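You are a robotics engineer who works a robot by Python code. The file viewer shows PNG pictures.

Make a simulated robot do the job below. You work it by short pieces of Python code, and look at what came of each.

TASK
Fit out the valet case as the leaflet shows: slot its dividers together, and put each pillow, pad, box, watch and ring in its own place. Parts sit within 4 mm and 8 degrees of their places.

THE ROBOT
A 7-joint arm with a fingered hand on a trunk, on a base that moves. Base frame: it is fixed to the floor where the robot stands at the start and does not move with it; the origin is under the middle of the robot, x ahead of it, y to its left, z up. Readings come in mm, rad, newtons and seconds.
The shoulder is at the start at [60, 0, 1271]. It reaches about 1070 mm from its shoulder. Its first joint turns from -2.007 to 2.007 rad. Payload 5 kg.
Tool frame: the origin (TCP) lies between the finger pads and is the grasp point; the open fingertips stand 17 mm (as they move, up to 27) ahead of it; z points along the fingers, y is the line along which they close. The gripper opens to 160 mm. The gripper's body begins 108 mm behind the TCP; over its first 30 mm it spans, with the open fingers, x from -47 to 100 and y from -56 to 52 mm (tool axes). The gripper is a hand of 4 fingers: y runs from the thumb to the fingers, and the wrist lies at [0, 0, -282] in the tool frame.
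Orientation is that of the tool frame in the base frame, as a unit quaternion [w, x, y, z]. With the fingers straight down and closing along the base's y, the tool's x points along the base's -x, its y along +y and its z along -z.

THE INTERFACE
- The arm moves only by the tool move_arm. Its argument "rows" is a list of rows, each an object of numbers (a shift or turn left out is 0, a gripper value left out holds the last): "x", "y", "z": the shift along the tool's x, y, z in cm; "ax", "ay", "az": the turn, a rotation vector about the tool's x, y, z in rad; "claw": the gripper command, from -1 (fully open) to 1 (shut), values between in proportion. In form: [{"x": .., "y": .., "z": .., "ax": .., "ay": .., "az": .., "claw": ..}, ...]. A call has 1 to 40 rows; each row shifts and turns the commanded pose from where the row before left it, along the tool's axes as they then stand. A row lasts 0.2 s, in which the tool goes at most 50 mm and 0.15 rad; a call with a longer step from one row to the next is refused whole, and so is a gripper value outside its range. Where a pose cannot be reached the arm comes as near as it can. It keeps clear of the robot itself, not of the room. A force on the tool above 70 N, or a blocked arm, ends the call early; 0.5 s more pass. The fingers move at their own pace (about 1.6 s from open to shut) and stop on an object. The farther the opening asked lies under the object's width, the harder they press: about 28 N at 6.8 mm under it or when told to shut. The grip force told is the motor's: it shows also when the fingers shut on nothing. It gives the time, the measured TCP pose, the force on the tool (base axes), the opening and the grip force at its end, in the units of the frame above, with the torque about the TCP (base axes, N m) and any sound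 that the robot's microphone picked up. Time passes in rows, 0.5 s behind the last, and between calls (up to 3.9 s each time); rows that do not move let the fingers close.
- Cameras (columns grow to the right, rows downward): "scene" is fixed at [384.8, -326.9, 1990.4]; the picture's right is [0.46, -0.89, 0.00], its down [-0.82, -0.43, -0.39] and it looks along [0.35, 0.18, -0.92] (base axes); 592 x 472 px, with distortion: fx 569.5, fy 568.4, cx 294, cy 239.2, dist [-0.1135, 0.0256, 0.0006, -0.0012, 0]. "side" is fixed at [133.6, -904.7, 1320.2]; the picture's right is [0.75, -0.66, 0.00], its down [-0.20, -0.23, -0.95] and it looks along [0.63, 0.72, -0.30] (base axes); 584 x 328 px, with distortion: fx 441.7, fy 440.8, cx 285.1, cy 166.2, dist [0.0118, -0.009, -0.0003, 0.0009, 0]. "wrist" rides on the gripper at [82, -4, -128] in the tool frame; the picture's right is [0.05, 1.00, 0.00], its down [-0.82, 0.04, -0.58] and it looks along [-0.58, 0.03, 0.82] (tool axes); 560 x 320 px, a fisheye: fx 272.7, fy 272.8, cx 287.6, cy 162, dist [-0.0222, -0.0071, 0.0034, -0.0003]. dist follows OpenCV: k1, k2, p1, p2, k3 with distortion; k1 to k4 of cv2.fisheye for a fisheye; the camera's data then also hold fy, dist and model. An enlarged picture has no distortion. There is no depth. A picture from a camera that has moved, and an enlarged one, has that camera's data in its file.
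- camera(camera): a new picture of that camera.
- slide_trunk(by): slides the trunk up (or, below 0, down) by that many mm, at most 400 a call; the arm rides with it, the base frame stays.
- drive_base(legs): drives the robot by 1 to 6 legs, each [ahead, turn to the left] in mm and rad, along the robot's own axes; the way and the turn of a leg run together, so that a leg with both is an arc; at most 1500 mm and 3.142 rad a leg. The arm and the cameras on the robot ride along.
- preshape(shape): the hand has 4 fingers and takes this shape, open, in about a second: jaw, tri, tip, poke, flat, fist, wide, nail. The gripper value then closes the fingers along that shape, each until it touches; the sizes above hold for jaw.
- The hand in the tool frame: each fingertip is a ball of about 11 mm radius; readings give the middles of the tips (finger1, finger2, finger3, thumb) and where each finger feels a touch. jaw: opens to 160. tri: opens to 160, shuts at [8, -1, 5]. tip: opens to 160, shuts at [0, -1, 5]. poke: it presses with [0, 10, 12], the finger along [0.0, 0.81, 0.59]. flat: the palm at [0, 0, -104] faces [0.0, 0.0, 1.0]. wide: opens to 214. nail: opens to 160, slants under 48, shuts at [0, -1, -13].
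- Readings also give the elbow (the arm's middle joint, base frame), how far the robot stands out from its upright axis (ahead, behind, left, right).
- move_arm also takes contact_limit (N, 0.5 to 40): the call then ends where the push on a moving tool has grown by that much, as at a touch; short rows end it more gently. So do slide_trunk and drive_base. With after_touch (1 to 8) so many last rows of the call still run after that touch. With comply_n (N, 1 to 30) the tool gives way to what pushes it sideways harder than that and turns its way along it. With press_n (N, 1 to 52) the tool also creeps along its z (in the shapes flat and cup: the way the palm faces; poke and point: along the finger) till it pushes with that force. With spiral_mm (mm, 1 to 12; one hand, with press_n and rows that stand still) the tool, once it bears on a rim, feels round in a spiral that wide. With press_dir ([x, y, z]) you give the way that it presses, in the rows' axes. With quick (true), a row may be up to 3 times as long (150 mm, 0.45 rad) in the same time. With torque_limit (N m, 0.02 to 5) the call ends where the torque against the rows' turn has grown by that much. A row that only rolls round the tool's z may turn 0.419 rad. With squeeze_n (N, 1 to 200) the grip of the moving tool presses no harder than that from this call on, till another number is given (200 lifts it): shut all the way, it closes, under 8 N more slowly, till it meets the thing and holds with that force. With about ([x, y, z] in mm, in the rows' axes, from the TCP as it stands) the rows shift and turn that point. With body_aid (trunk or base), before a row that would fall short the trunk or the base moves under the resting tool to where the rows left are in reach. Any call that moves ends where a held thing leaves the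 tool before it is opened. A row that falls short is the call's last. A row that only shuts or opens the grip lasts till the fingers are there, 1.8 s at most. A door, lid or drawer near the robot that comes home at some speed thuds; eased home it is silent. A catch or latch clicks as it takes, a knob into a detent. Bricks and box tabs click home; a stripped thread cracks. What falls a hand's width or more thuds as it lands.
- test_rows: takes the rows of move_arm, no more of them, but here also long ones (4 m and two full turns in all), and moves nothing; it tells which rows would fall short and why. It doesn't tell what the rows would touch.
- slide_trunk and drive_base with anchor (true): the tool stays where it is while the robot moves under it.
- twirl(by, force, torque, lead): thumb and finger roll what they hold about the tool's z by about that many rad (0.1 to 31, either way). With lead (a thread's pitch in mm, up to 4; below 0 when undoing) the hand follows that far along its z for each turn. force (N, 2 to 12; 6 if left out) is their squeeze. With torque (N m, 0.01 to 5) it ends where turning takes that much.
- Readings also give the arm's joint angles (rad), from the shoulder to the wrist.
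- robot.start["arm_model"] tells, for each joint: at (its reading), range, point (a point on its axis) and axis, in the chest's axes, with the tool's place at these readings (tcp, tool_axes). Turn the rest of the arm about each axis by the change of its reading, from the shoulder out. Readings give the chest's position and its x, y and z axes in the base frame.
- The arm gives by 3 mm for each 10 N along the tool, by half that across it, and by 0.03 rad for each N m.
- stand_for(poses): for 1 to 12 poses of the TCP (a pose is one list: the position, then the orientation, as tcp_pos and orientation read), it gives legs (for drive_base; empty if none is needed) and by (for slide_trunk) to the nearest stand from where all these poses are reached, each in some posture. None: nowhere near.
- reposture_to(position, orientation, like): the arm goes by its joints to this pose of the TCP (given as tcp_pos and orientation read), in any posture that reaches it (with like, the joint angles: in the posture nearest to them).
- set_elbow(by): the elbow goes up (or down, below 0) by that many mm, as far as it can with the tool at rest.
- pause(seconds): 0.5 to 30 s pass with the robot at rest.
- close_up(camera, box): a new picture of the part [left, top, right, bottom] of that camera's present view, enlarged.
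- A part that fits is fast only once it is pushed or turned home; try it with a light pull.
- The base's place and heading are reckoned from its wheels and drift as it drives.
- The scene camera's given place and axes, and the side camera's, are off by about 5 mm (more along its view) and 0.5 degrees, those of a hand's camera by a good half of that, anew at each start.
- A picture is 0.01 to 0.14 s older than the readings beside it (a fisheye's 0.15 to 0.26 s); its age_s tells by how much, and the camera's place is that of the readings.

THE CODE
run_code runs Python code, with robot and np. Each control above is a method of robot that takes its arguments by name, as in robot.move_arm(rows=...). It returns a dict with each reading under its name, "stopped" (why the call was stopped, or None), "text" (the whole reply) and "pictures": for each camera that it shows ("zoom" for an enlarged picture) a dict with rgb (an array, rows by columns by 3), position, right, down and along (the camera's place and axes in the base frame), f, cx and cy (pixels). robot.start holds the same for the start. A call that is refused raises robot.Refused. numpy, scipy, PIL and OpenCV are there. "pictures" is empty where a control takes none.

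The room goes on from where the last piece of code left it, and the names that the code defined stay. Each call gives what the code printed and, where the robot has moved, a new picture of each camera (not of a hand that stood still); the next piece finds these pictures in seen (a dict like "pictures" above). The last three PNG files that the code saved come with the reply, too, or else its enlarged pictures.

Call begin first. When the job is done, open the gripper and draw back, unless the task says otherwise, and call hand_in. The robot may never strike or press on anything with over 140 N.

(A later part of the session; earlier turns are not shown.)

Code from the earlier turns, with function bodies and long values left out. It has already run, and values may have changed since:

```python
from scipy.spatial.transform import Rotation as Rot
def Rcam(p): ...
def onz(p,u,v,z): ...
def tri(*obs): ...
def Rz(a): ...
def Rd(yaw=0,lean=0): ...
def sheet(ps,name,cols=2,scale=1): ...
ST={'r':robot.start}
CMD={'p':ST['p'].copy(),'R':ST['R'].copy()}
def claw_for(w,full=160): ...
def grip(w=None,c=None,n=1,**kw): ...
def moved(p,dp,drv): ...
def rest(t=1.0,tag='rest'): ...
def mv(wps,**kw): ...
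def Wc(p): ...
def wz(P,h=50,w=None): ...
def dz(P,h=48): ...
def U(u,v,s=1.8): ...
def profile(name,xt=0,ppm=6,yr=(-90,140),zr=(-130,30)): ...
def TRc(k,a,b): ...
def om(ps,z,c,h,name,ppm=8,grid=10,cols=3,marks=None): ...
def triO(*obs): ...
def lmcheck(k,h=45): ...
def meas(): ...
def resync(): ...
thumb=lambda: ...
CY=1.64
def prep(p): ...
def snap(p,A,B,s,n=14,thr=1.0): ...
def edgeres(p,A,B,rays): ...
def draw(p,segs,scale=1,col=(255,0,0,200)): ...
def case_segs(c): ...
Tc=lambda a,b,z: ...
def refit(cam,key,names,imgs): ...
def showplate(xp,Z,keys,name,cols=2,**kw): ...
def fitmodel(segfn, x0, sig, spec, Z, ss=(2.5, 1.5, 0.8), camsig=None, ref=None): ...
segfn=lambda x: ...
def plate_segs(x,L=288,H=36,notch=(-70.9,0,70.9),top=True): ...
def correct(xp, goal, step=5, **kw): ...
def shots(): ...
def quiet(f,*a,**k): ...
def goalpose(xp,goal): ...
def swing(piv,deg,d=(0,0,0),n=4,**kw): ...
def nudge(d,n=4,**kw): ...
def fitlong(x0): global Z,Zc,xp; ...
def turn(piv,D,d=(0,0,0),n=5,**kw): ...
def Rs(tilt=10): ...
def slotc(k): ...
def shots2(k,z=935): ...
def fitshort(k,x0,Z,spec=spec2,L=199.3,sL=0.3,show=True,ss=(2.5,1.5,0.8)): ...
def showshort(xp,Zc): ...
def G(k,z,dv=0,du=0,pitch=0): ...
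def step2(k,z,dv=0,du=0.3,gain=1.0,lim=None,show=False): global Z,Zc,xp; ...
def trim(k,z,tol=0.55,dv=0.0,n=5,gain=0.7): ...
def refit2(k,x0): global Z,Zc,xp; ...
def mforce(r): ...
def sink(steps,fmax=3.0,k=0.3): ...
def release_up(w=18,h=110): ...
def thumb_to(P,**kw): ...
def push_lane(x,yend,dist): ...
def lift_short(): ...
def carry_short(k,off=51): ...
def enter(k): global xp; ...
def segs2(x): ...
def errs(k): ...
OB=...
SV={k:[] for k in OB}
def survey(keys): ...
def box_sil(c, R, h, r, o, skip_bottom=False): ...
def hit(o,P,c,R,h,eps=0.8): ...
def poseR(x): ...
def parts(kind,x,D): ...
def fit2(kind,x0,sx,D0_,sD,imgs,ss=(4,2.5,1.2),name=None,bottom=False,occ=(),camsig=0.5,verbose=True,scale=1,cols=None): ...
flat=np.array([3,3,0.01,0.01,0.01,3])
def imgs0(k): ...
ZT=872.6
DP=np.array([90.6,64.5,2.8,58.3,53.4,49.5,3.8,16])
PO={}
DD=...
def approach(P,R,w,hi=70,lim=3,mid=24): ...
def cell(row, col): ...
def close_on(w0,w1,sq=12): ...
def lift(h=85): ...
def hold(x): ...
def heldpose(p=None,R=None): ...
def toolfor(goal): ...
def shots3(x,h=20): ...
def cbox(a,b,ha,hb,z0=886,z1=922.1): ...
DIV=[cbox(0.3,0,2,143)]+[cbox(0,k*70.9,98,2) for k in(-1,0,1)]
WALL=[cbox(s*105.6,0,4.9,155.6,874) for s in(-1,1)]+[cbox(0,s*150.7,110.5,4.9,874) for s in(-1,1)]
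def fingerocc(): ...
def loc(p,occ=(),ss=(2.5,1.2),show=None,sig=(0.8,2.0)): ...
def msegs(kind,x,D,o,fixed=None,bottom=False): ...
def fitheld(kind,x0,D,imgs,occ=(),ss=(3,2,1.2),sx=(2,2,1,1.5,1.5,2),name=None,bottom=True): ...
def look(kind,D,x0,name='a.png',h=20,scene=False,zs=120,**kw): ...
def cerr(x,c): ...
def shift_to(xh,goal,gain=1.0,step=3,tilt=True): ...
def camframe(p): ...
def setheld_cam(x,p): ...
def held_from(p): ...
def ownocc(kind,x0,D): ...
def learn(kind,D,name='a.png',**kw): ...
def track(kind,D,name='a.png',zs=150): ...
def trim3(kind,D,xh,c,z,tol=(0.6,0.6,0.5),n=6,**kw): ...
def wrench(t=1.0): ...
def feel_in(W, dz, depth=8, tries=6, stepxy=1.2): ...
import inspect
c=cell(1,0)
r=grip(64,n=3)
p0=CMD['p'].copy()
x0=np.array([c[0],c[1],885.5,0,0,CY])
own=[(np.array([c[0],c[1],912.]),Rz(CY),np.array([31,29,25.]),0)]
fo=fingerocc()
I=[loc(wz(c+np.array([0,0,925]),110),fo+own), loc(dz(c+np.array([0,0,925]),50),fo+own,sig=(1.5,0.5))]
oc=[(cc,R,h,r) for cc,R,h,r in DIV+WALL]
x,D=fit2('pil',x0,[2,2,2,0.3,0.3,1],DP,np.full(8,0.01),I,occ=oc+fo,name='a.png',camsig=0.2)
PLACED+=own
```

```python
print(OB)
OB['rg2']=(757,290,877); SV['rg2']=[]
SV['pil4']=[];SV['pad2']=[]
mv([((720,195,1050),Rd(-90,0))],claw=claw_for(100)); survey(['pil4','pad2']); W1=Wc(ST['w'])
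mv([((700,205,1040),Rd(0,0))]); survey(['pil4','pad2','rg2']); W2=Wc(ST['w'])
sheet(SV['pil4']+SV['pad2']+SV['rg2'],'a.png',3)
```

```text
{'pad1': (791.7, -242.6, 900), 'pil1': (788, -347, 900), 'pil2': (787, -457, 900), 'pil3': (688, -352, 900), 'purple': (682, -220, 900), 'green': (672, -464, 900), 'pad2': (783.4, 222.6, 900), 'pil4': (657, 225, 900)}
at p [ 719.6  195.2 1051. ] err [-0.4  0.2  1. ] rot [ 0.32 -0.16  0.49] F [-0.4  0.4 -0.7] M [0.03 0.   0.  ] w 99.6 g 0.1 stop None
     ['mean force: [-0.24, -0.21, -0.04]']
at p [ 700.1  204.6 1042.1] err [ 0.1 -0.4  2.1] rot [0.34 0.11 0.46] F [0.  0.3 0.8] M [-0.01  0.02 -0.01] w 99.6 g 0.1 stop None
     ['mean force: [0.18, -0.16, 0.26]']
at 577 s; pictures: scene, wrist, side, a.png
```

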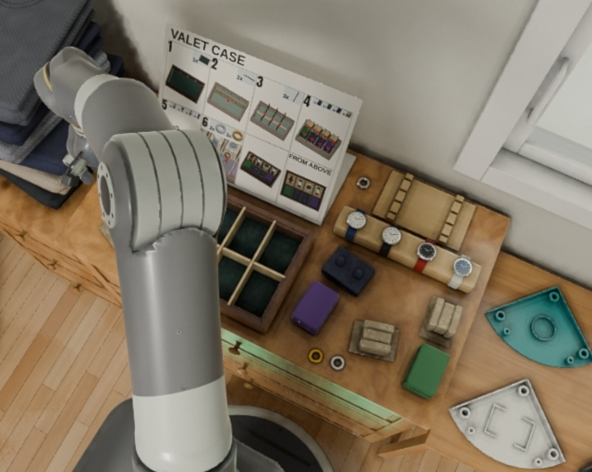

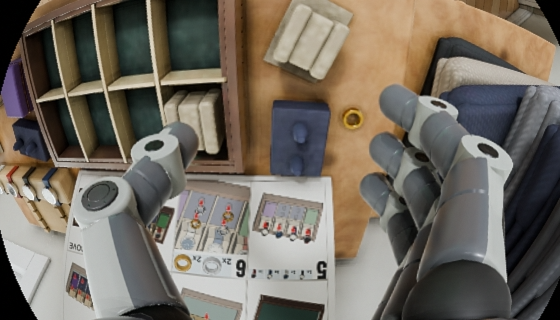

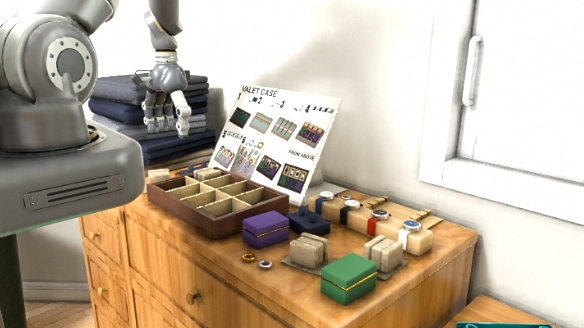

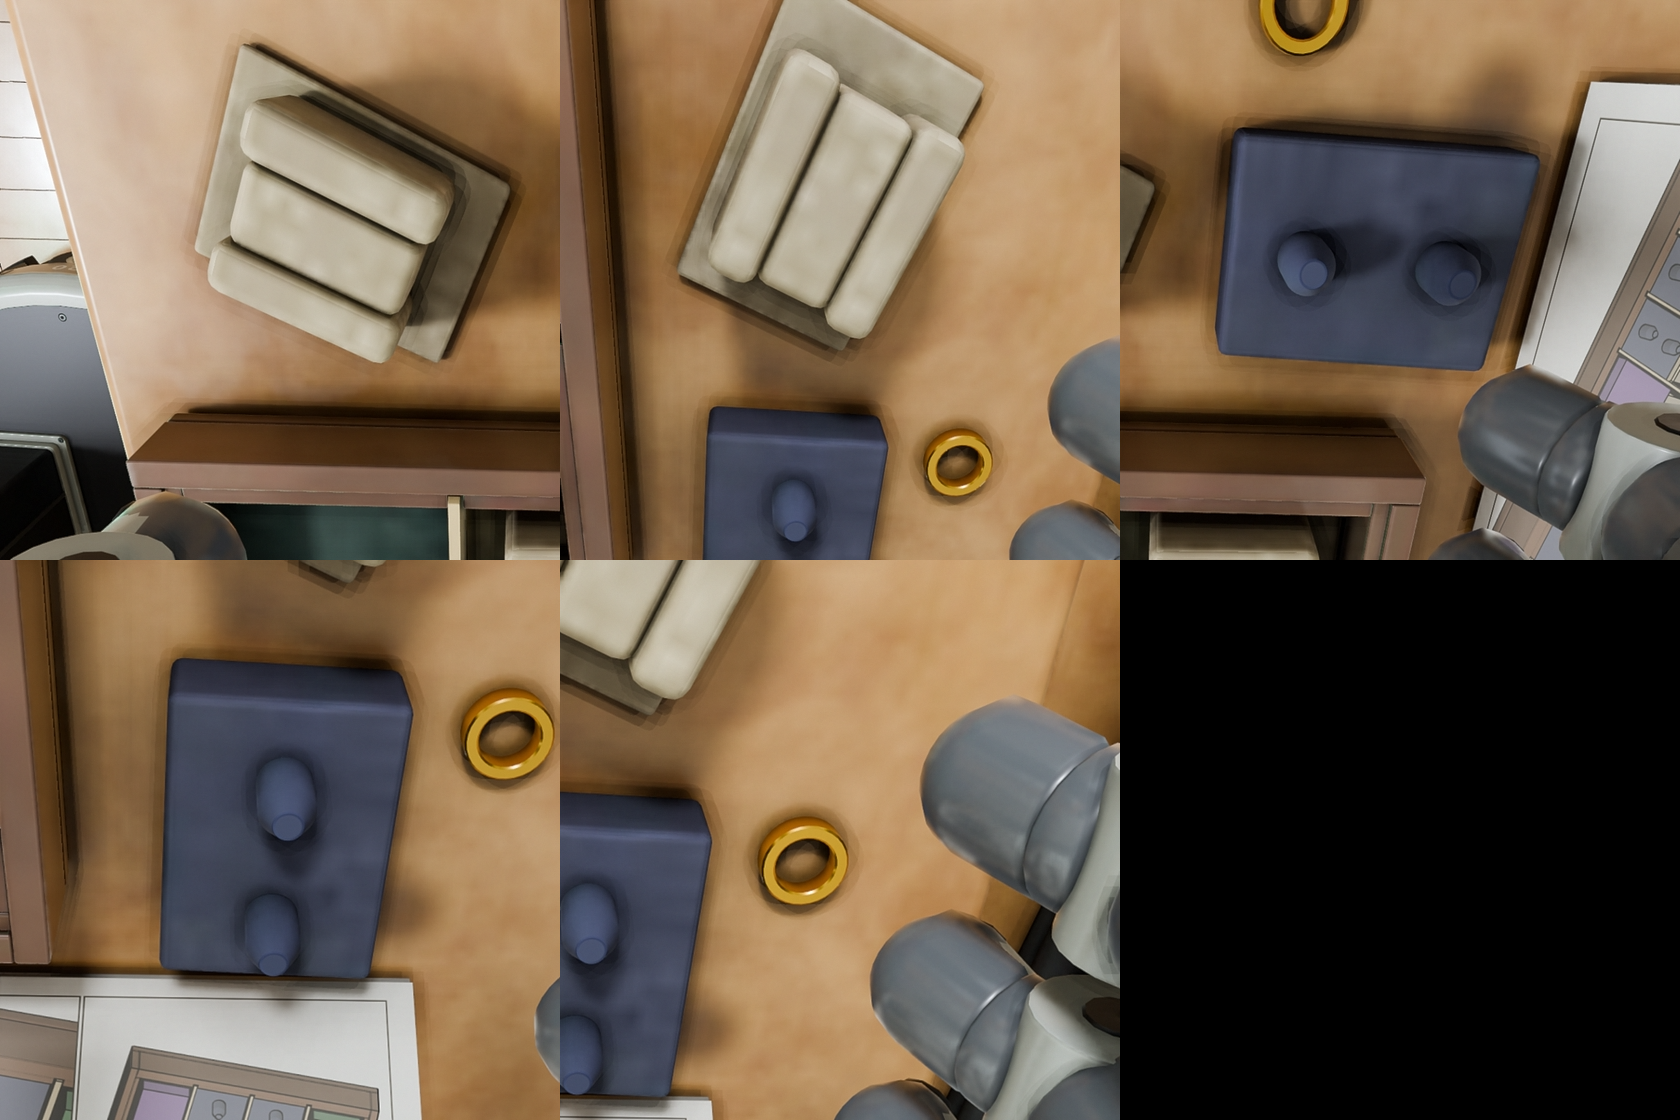

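```python
print(flat,ZT)
x,D=fit2('pil',[657,225,ZT,0,0,-25],flat,DP,np.full(8,0.05),imgs0('pil4'),ss=(8,5,2.5,1.2),name='a.png'); PO['pil4']=x
x,D=fit2('pad',[783.4,222.6,ZT,0,0,-1.5],flat,DD,np.full(4,0.05),imgs0('pad2'),name='b.png'); PO['pad2']=x
for k,pts in ((0,[(1313-1120,273),(1463-1120,283)]),(1,[(288,827-560),(273,964-560)])):
    print([onz(SV['pad2'][k],p,ZT+51.2) for p in pts])
print([tri([(SV['pad2'][0],a),(SV['pad2'][1],b)]) for a,b in (((193,273),(288,267)),((343,283),(273,404)))] if False else '')
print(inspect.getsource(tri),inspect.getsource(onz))
```

```text
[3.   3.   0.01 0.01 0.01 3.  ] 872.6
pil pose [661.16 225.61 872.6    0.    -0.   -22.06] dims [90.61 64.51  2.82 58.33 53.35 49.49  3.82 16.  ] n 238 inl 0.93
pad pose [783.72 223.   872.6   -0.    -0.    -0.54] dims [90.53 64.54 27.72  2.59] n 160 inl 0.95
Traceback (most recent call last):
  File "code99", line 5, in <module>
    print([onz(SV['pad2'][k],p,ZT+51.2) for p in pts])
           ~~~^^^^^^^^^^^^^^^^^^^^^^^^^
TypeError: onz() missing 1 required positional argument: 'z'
at 577 s; pictures: a.png, b.png
```

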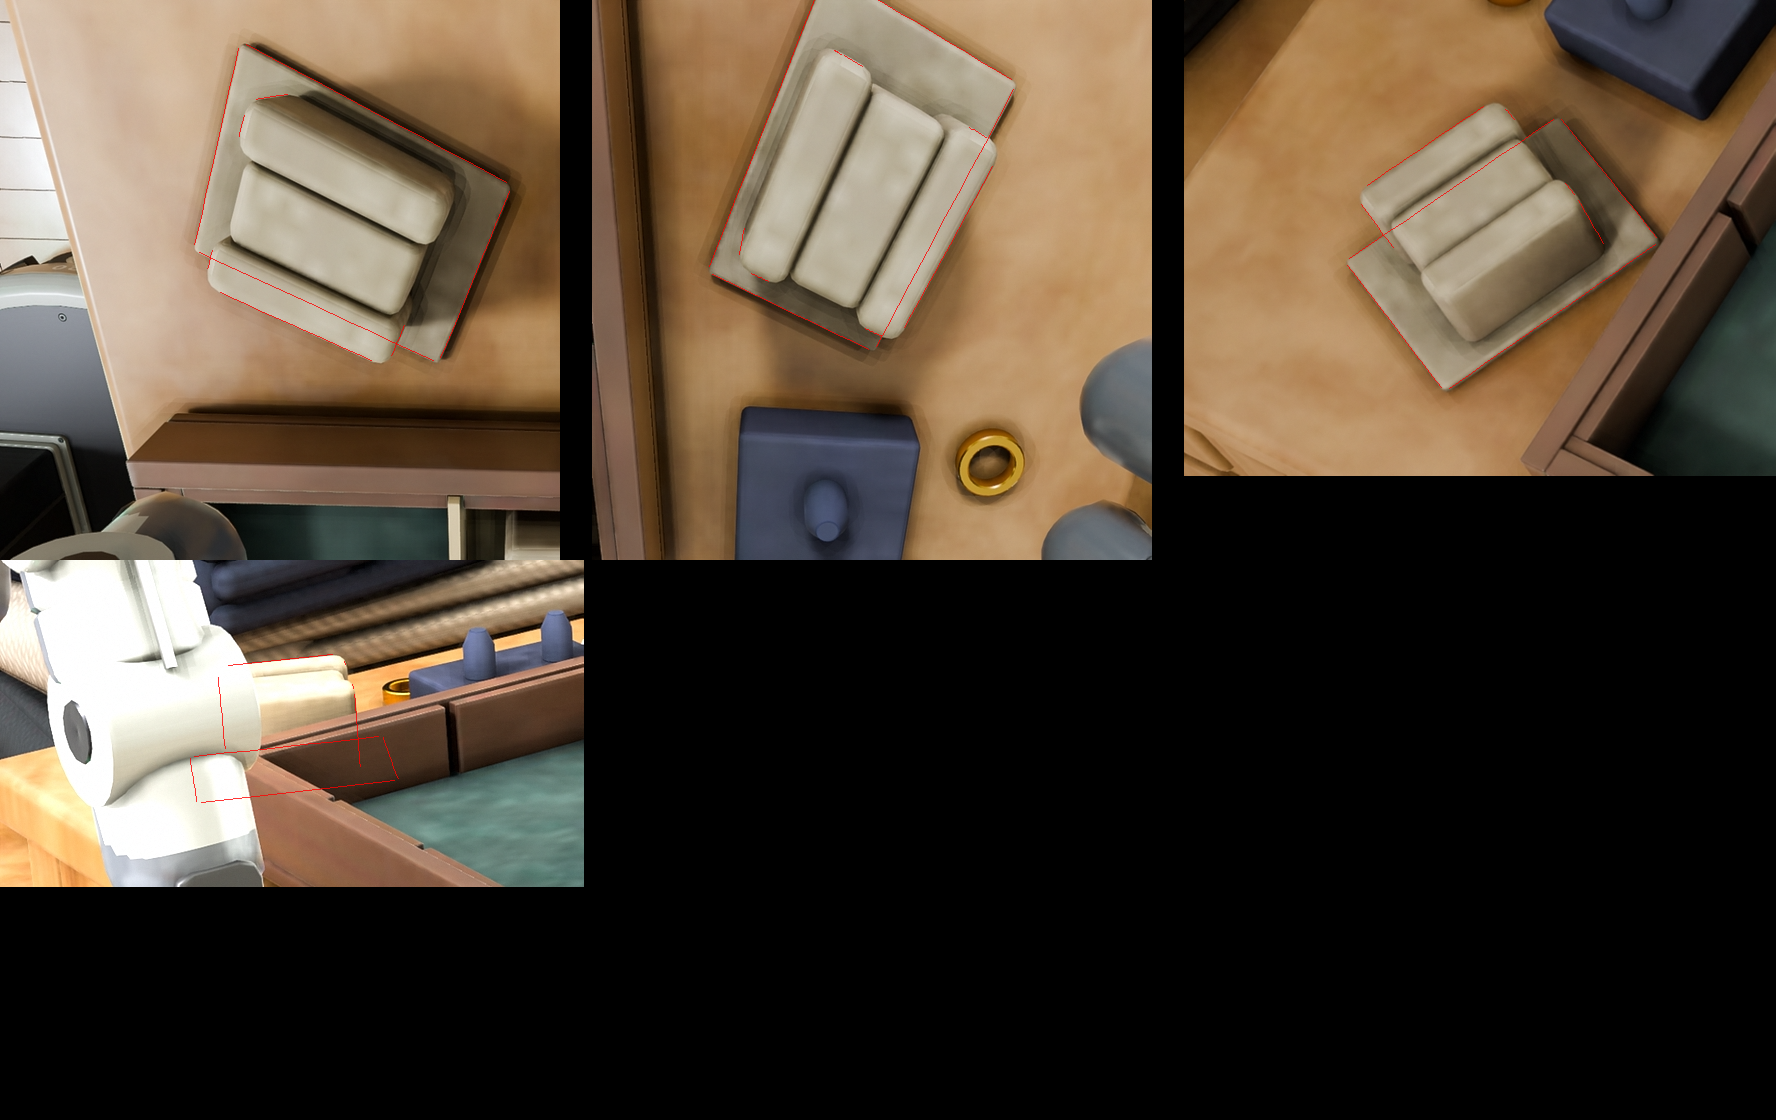

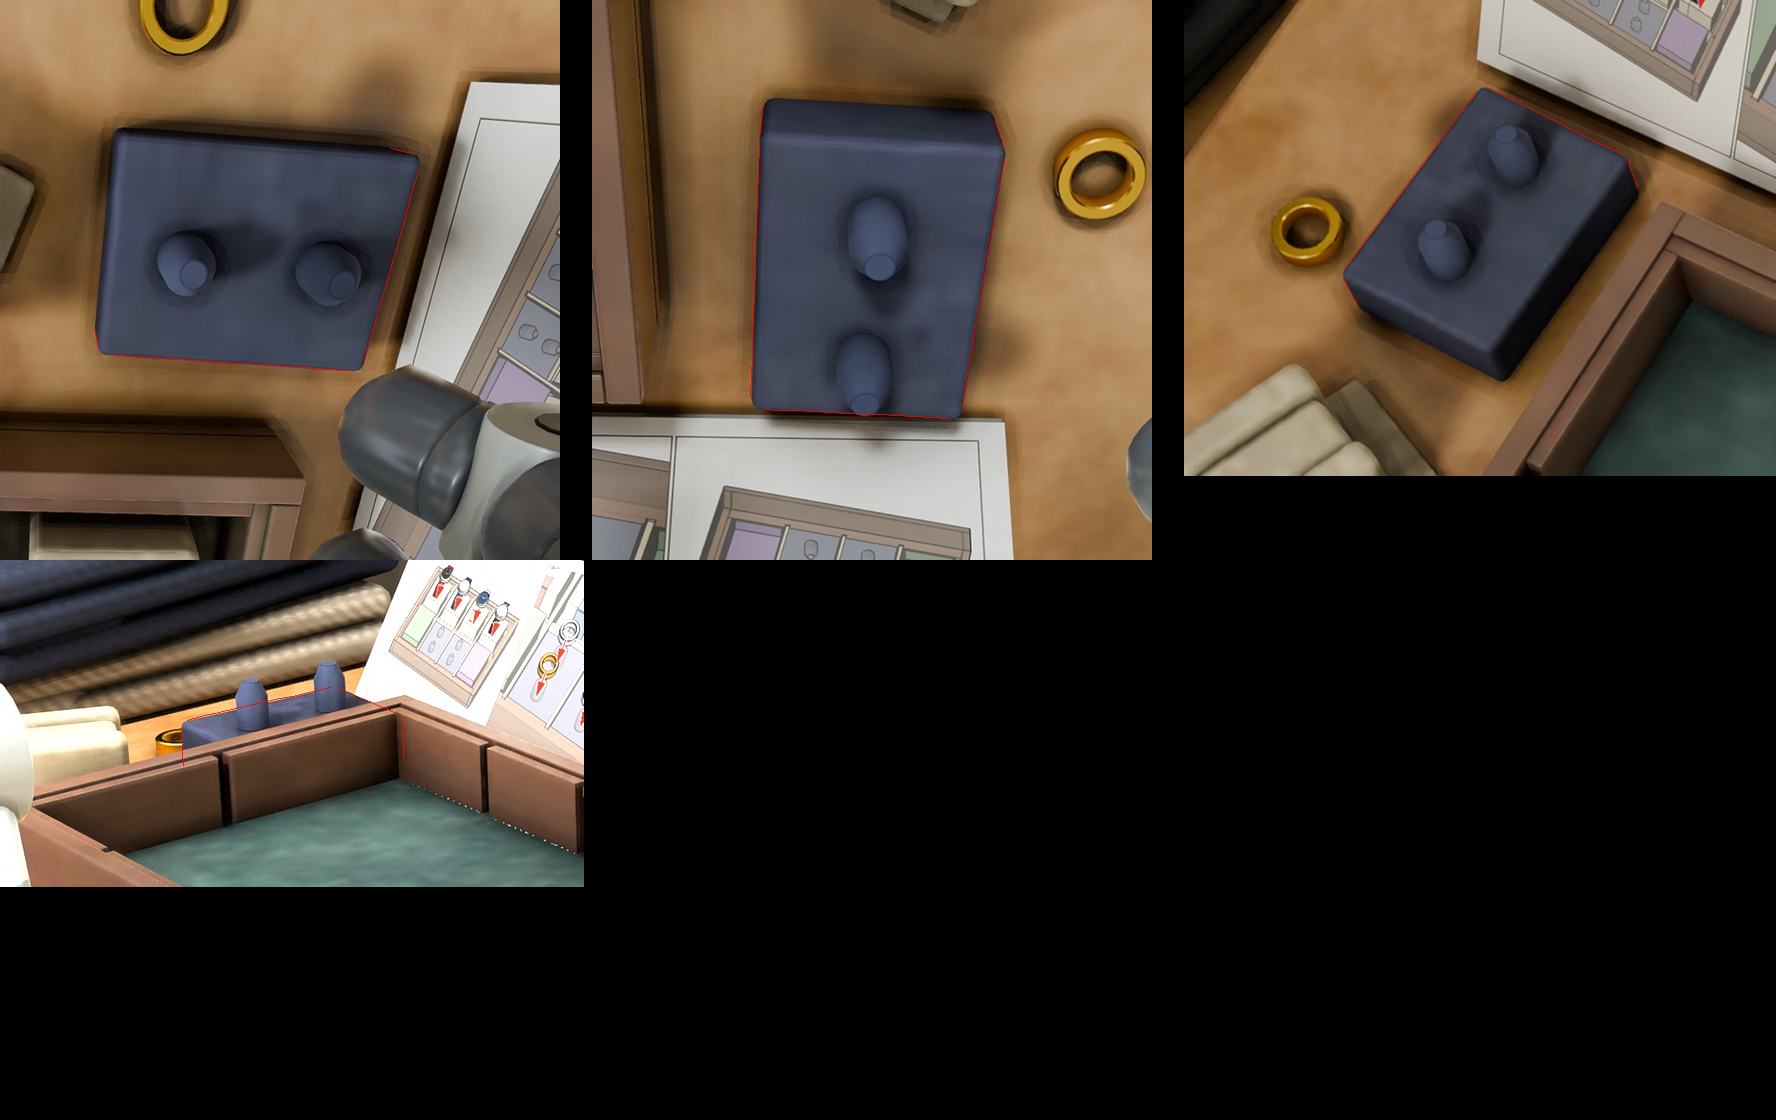

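```python
x=PO['pad2']; Rg=Rz(x[5])@Rd(-90,1.5)
mv([((760,205,1030),Rg)],claw=claw_for(74))
r=approach((x[0]+0.5,x[1],918.8),Rg,74)
print(ST['mp'],[ST['mp']+ST['mR']@np.array(f) for f in ST['r']['fingertips']])
sheet([wz(x[:3]+np.array([0,0,35]),100),dz(x[:3]+np.array([0,0,40]),26)],'a.png',2)
```

```text
at p [ 759.7  204.7 1031.9] err [-0.3 -0.3  1.9] rot [ 0.16 -0.12  0.38] F [ 1.3 -0.2 -0.5] M [ 0.01 -0.01  0.  ] w 73.4 g 0.1 stop None
     ['mean force: [-0.14, 0.17, -0.21]']
at p [784.3 222.7 990.3] err [ 0.08 -0.3   1.5 ] rot [ 0.25 -0.04  0.38] F [ 0.2 -0.4  0.1] M [-0.03 -0.01  0.02] w 73.4 g 0.0 stop None
     ['mean force: [0.12, -0.08, -0.19]']
resync [784.51 221.99 990.6 ] e [ 0.29 -1.01  1.8 ] [ 0.14 -0.1   0.31]
at p [781.8 224.8 941.3] err [-2.42  1.8  -1.5 ] rot [ 0.09 -0.04 -0.11] F [ 1.1 -0.3  0.7] M [-0.02  0.02  0.01] w 73.4 g 0.2 stop None
     ['mean force: [-0.19, 0.13, 0.25]']
resync [782.33 224.01 942.1 ] e [-1.89  1.01 -0.7 ] [ 0.09 -0.05 -0.14]
rest p [785.3 222.6 919.2] err [ 1.08 -0.4   0.4 ] rot [ 0.09 -0.04 -0.11] F [-0.9 -0.7  1. ] M [0.03 0.03 0.01] w 73.4 g 0.2 stop None
     ['mean force: [0.06, 0.2, -0.15]']
resync [785.03 221.65 920.08] e [ 0.82 -1.35  1.28] [ 0.15  0.02 -0.21]
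[785.03 221.65 920.08] [array([831.88, 251.46, 914.85]), array([831.97, 220.76, 915.29]), array([831.87, 190.35, 915.22]), array([735.36, 222.81, 915.1 ])]
at 588 s; pictures: scene, wrist, side, a.png
```

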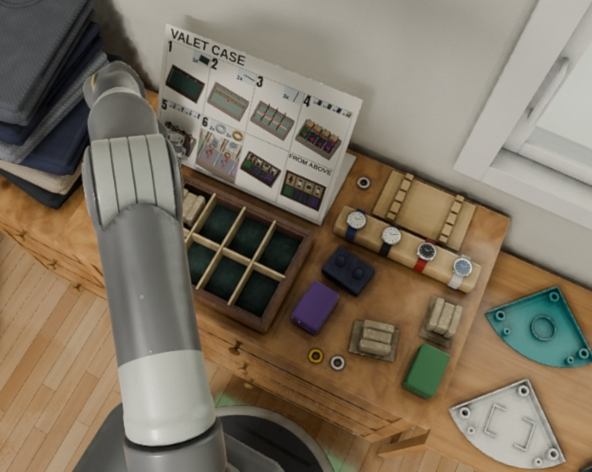

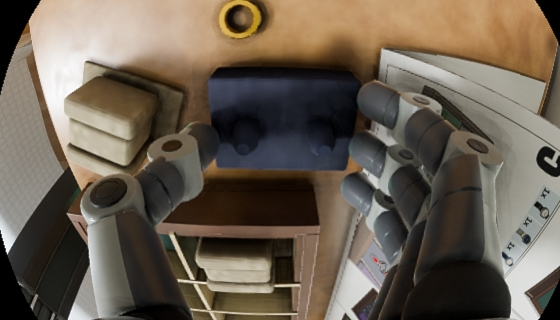

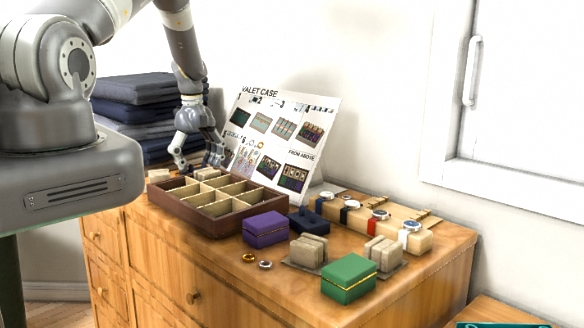

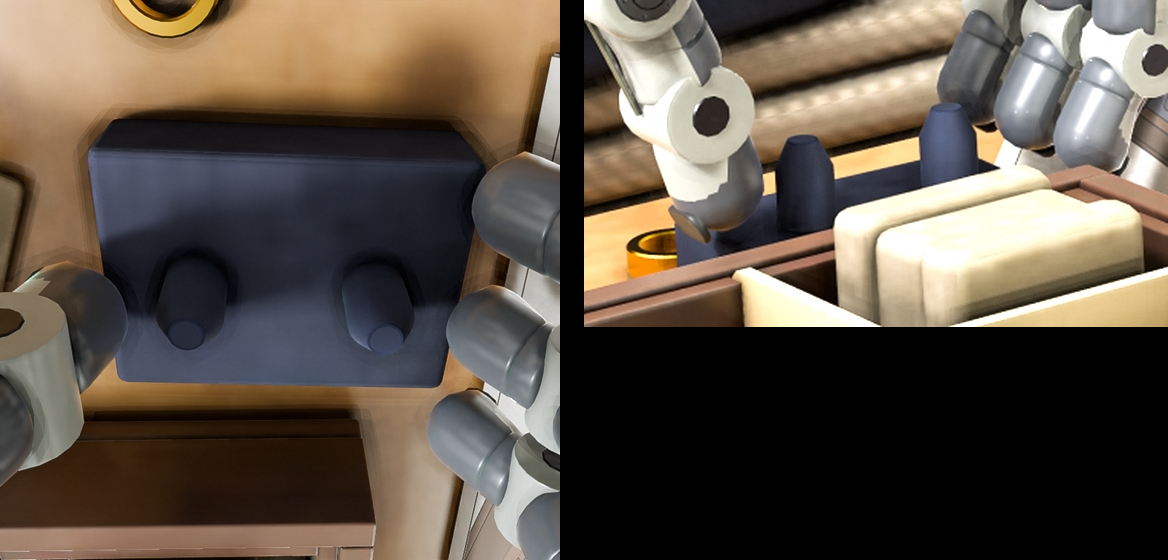

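```python
nudge((0,1.2,-1.3),n=3); rest(0.6); meas(); print(ST['mp'],[ST['mp']+ST['mR']@np.array(f) for f in ST['r']['fingertips']])
close_on(66,55); meas()
I=[wz(x[:3]+np.array([0,0,35]),100)]
x2,_=fit2('pad',x,flat,DD,np.full(4,0.01),I,occ=fingerocc(),camsig=0.01); hold(x2)
p0=CMD['p'].copy(); mv([(p0+np.array([0,0,15]),None,4)]); meas()
sheet(I+[wz(x[:3]+np.array([0,0,45]),100),dz(x[:3]+np.array([0,0,50]),26)],'a.png',3)
```

```text
nudge p [786.  223.8 918.9] err [0.97 0.95 0.12] rot [-0.06 -0.06  0.1 ] F [ 0.8 -0.5 -0.4] M [-0.04  0.   -0.05] w 73.4 g 0.1 stop None
     ["joints allow a turn about the tool's z of: [3.316, -3.84]"]
rest p [785.8 224.  918.7] err [ 0.77  1.15 -0.08] rot [-0.06 -0.06  0.1 ] F [-0.4 -0.3  0.9] M [ 0.01  0.   -0.01] w 73.4 g 0.1 stop None
     ['mean force: [-0.09, -0.06, 0.25]']
[785.42 223.58 918.89] [array([832.27, 253.39, 913.7 ]), array([832.36, 222.69, 914.15]), array([832.27, 192.29, 914.11]), array([735.75, 224.73, 913.84])]
grip p [785.9 224.  918.7] err [ 0.87  1.15 -0.08] rot [-0.06 -0.06  0.1 ] F [ 0.8 -0.7  0.5] M [-0.01 -0.01  0.02] w 66.7 g 0.0 stop None
     ['mean force: [0.01, 0.13, -0.06]', "joints allow a turn about the tool's z of: [3.316, -3.84]"]
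grip p [786.  224.  918.7] err [ 0.97  1.15 -0.08] rot [-0.06 -0.06  0.1 ] F [ 0.2 -0.1 -0.1] M [-0.01  0.01  0.02] w 53.6 g 0.5 stop None
     ['mean force: [-0.11, 0.09, 0.23]', 'touch: [-, [0.4, 30.7, 6.7], -, [0.5, -28.4, 4.5]]', "joints allow a turn about the tool's z of: [3.316, -3.84]"]
[[30.2, 35.6, 5.1], [0.4, 40.3, 6.0], [-28.9, 35.5, 5.5], [0.2, -39.1, 4.4]]
pad pose [787.26 224.03 872.6    0.    -0.    -0.58] dims [90.52 64.54 27.72  2.6 ] n 16 inl 0.94
at p [786.  225.1 933.7] err [ 0.97  2.25 -0.08] rot [-0.06 -0.06  0.1 ] F [ 0.5 -0.8 -0.2] M [ 0.   -0.06 -0.01] w 53.9 g 0.2 stop None
     ['mean force: [0.09, 0.21, -0.44]', 'touch: [-, [0.3, 31.1, 6.9], -, [-0.3, -29.6, 5.1]]']
at 595 s; pictures: scene, wrist, side, a.png
```

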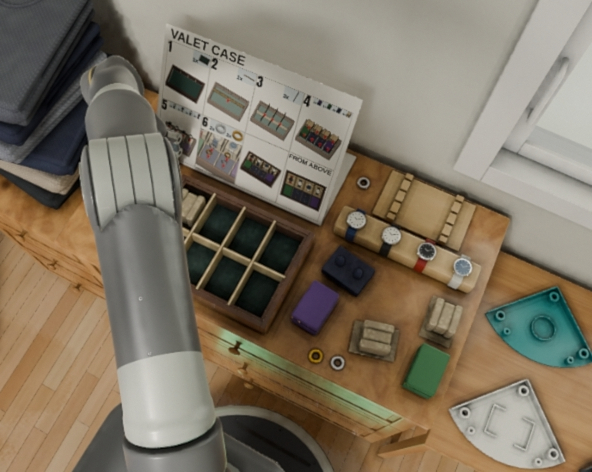

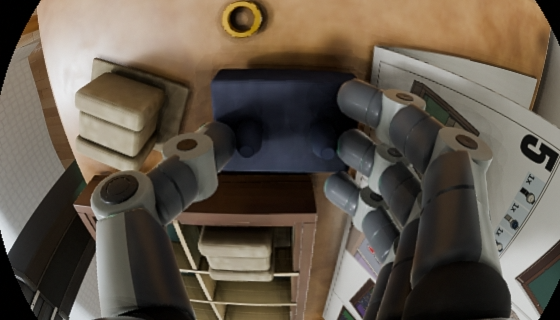

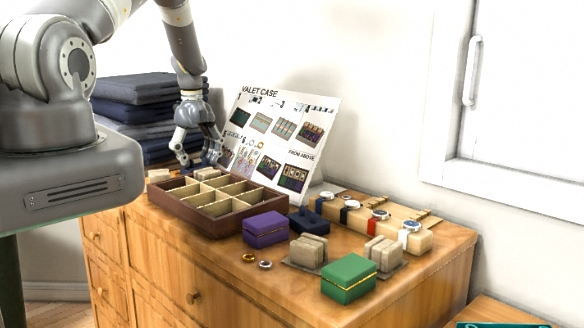

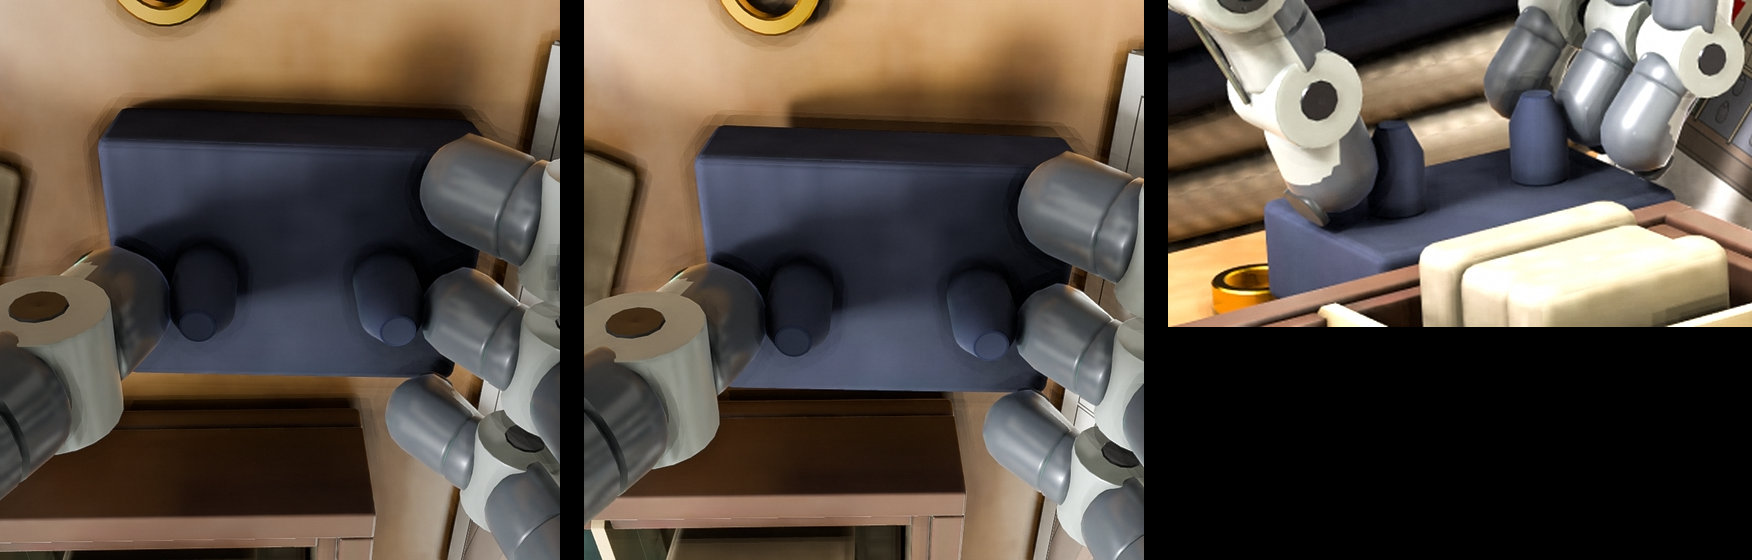

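```python
r=grip(51.5,n=4,squeeze_n=12); print(r['fingertips'])
meas(); xh=heldpose(); print(xh)
sheet([wz(x[:3]+np.array([0,0,45]),100),dz(x[:3]+np.array([0,0,50]),26)],'a.png',3)
```

```text
grip p [786.  225.1 933.7] err [ 0.97  2.25 -0.08] rot [-0.06 -0.06  0.1 ] F [-0.2 -0.2 -0.3] M [ 0.02  0.01 -0.02] w 53.6 g 6.1 stop None
     ['mean force: [0.06, -0.26, -0.39]', 'touch: [-, [0.3, 31.8, 6.8], -, [0.6, -29.1, 5.0]]', "joints allow a turn about the tool's z of: [3.316, -3.84]"]
[[30.8, 34.9, 6.9], [0.4, 40.1, 6.7], [-30.3, 33.8, 6.6], [-0.4, -39.9, 3.7]]
[788.31 224.52 888.13   0.01   0.02  -0.58]
at 597 s; pictures: scene, wrist, side, a.png
```

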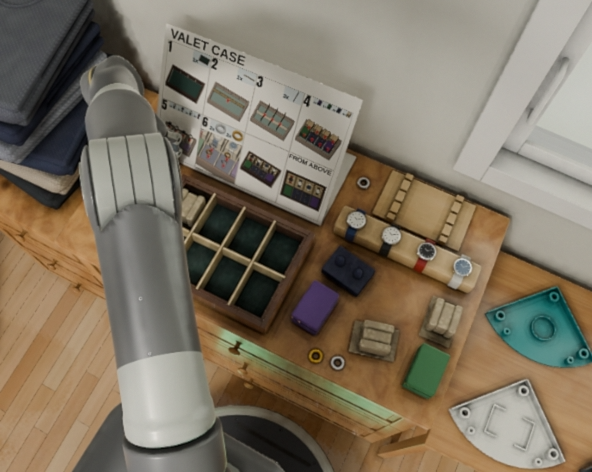

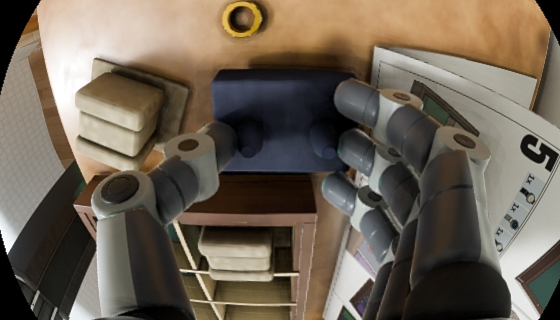

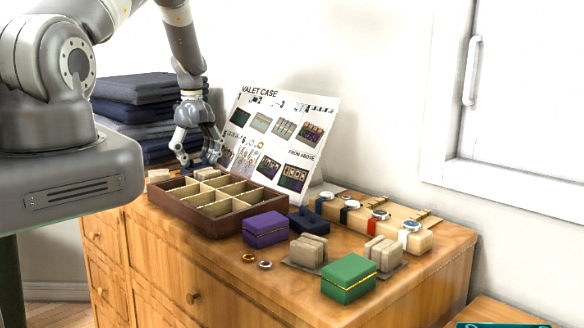

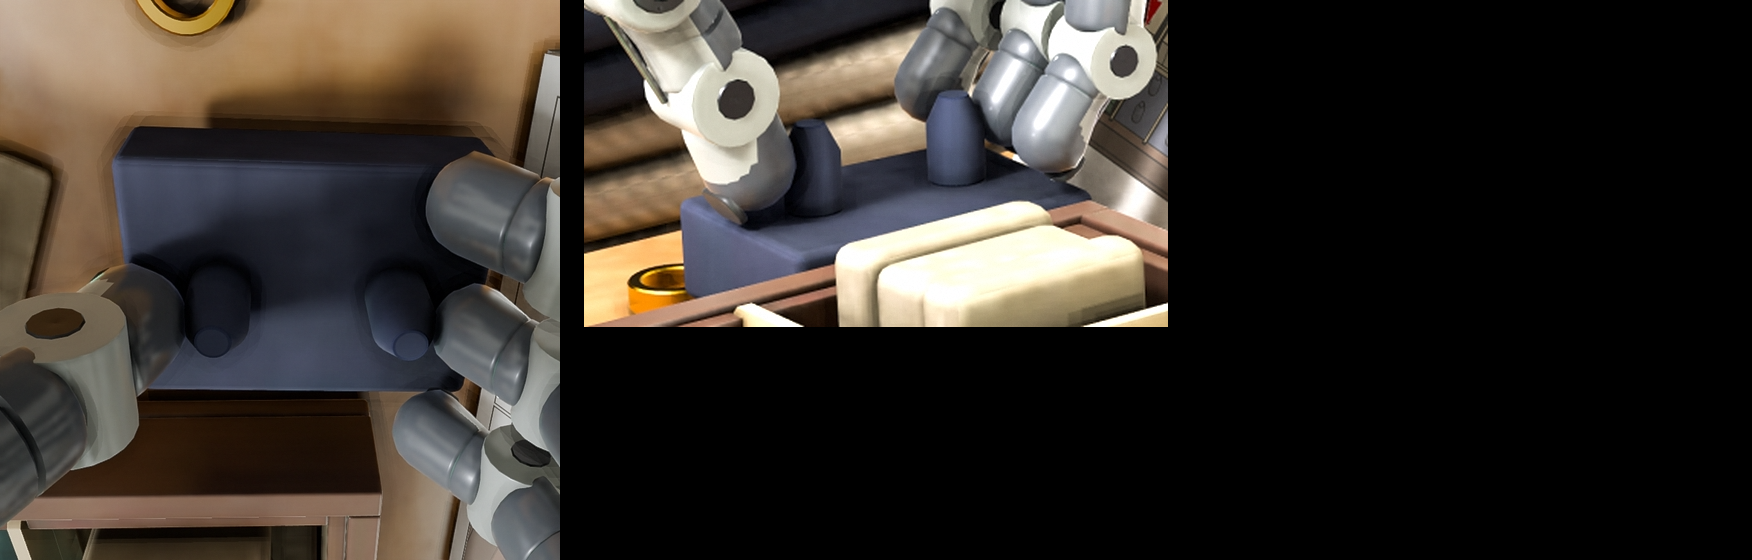

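```python
xh=heldpose(); xh[0]-=1.5; hold(xh)
p0=CMD['p'].copy(); c=cell(-1,1)
pt,Rt=toolfor([c[0],c[1],940,0,0,CY])
mv([(p0+np.array([0,0,72]),None,15),(pt+np.array([0,0,20]),Rt,25),(pt,Rt,10)]); resync()
xh=learn('pad',DD,zs=140); print(cerr(xh,c))
```

```text
at p [655.4  35.1 986.5] err [ 0.64 -0.89  0.21] rot [-0.21  0.35  0.3 ] F [-0.8  0.7 -1.1] M [ 0.01 -0.01  0.03] w 51.7 g 0.9 stop None
     ['mean force: [0.08, 0.11, -0.59]', 'touch: [-, [-0.9, 30.8, 7.9], -, [0.1, -28.0, 5.6]]']
resync [655.04  34.17 986.74] e [ 0.28 -1.82  0.45] [-0.19  0.33  0.33]
loc [-0.95  1.09  2.37  7.82 -0.18  0.5 ] n 117 inl 0.87
loc [ 2.47 -0.36  0.98  0.12  2.05  0.28] n 105 inl 1.0
pad held [654.08  35.09 938.96  -0.14   1.87   2.17] n [38, 52] inl 0.85
[-0.86 -1.33  0.53]
at 602 s; pictures: scene, wrist, side, a.png
```

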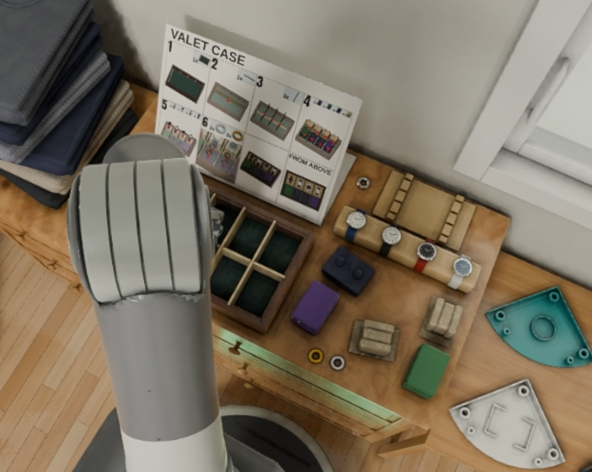

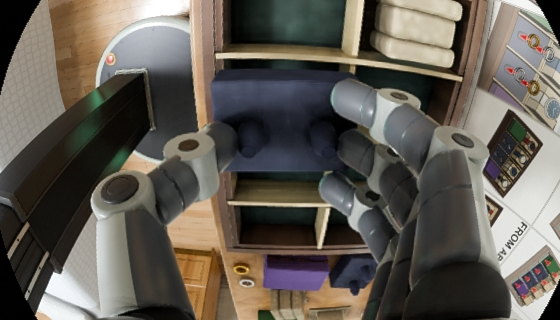

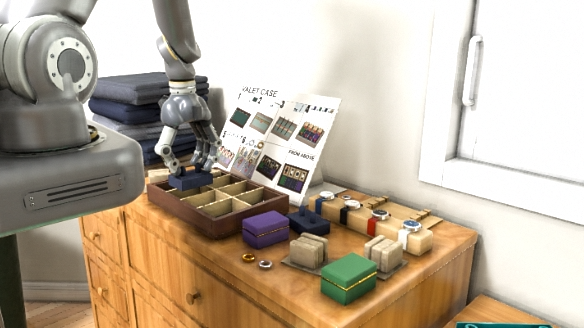

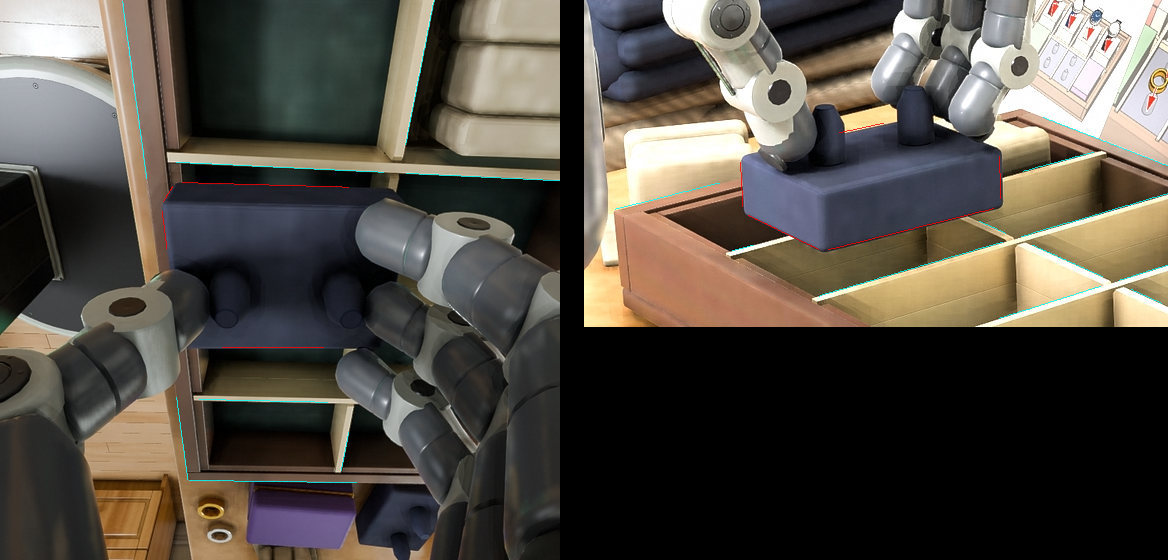

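```python
print(ST['r']['fingertips'])
quiet(shift_to,xh,[c[0],c[1],928,0,0,CY]); resync()
xh=learn('pad',DD,zs=140); print(cerr(xh,c)); print(ST['r']['fingertips'])
```

```text
[[30.6, 33.7, 6.4], [0.4, 40.1, 6.7], [-29.3, 33.7, 6.5], [-0.2, -39.1, 3.8]]
resync [653.16  36.79 975.6 ] e [-1.15  1.44 -0.17] [ 0.27 -0.04  0.16]
loc [-0.3   0.64  2.82  7.13  0.09  1.65] n 105 inl 0.84
loc [ 2.21 -0.59  0.98  0.13  1.84  0.24] n 102 inl 1.0
pad held [655.28  39.61 927.69   0.29  -0.3    1.99] n [38, 50] inl 0.86
[0.47 3.15 0.35]
[[30.6, 33.7, 6.4], [0.4, 40.1, 6.7], [-29.3, 33.7, 6.5], [-0.2, -39.1, 3.8]]
at 604 s; pictures: scene, wrist, side, a.png
```

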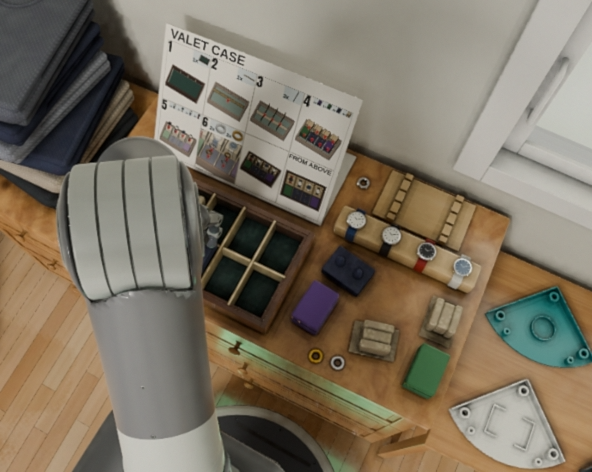

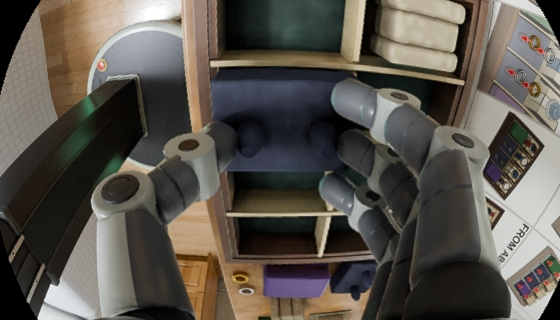

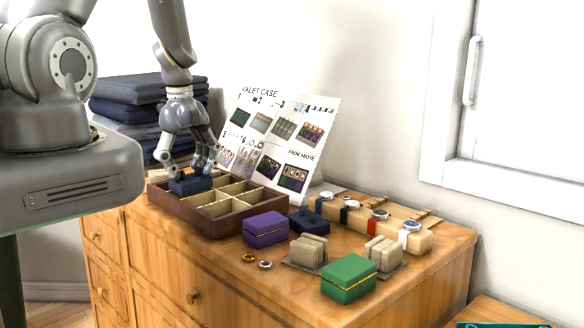

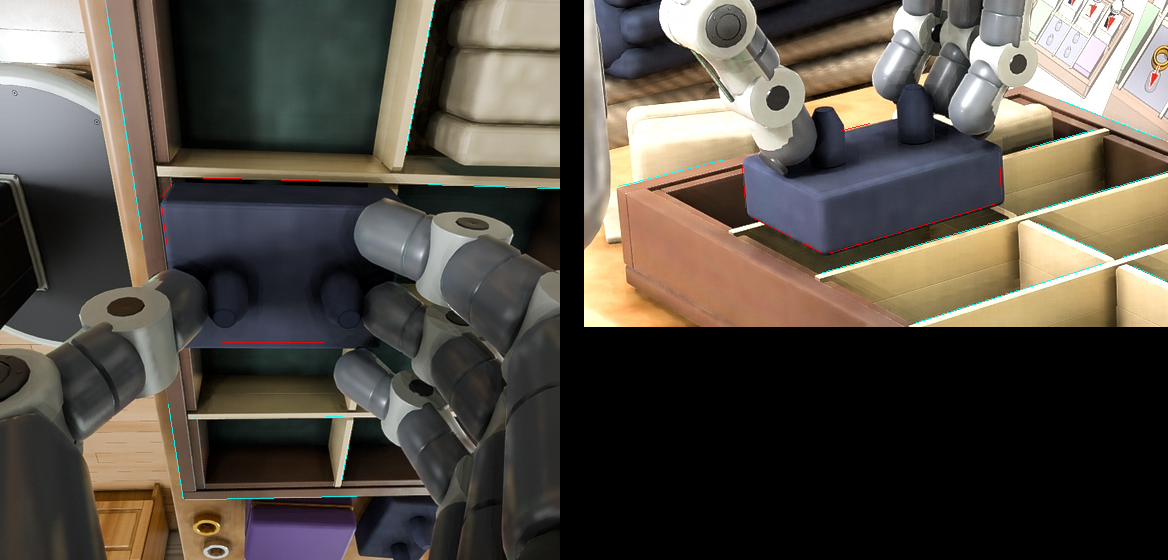

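```python
def circ(c,R,r,n=16):
    P=[np.array(c)+R@np.array([r*np.cos(t),r*np.sin(t),0]) for t in np.linspace(0,2*np.pi,n+1)]
    return list(zip(P[:-1],P[1:]))
def padsegs(x,p):
    R=poseR(x); S=list(msegs('pad',x,DD,p['position'],bottom=True)[0].values())
    for s in(-1,1): S+=circ(np.array(x[:3])+R@np.array([s*22,0,51.2]),R,3.9)
    return S
I=ST['I']; fo=fingerocc()
x0=xh.copy(); x0[3]=-2; x0[1]-=1
x3=fitheld('pad',x0,DD,I,fo,ss=(4,2.5,1.2),sx=(2,2,1.5,3,2,2)); print(cerr(x3,c))
w=wz(x3[:3]+np.array([0,0,25]),85); w=moved(w,I[0]['position']-w['position'],Rot.from_matrix(Rcam(I[0]).T@Rcam(I[0])).as_rotvec())
sheet([draw(I[0],padsegs(x3,I[0])),draw(I[1],padsegs(x3,I[1]))],'a.png',2,1.7)
```

```text
pad held [655.05  39.54 927.75   0.1   -0.18   1.89] n [38, 48] inl 0.83
[0.24 3.08 0.25]
at 604 s; pictures: a.png
```

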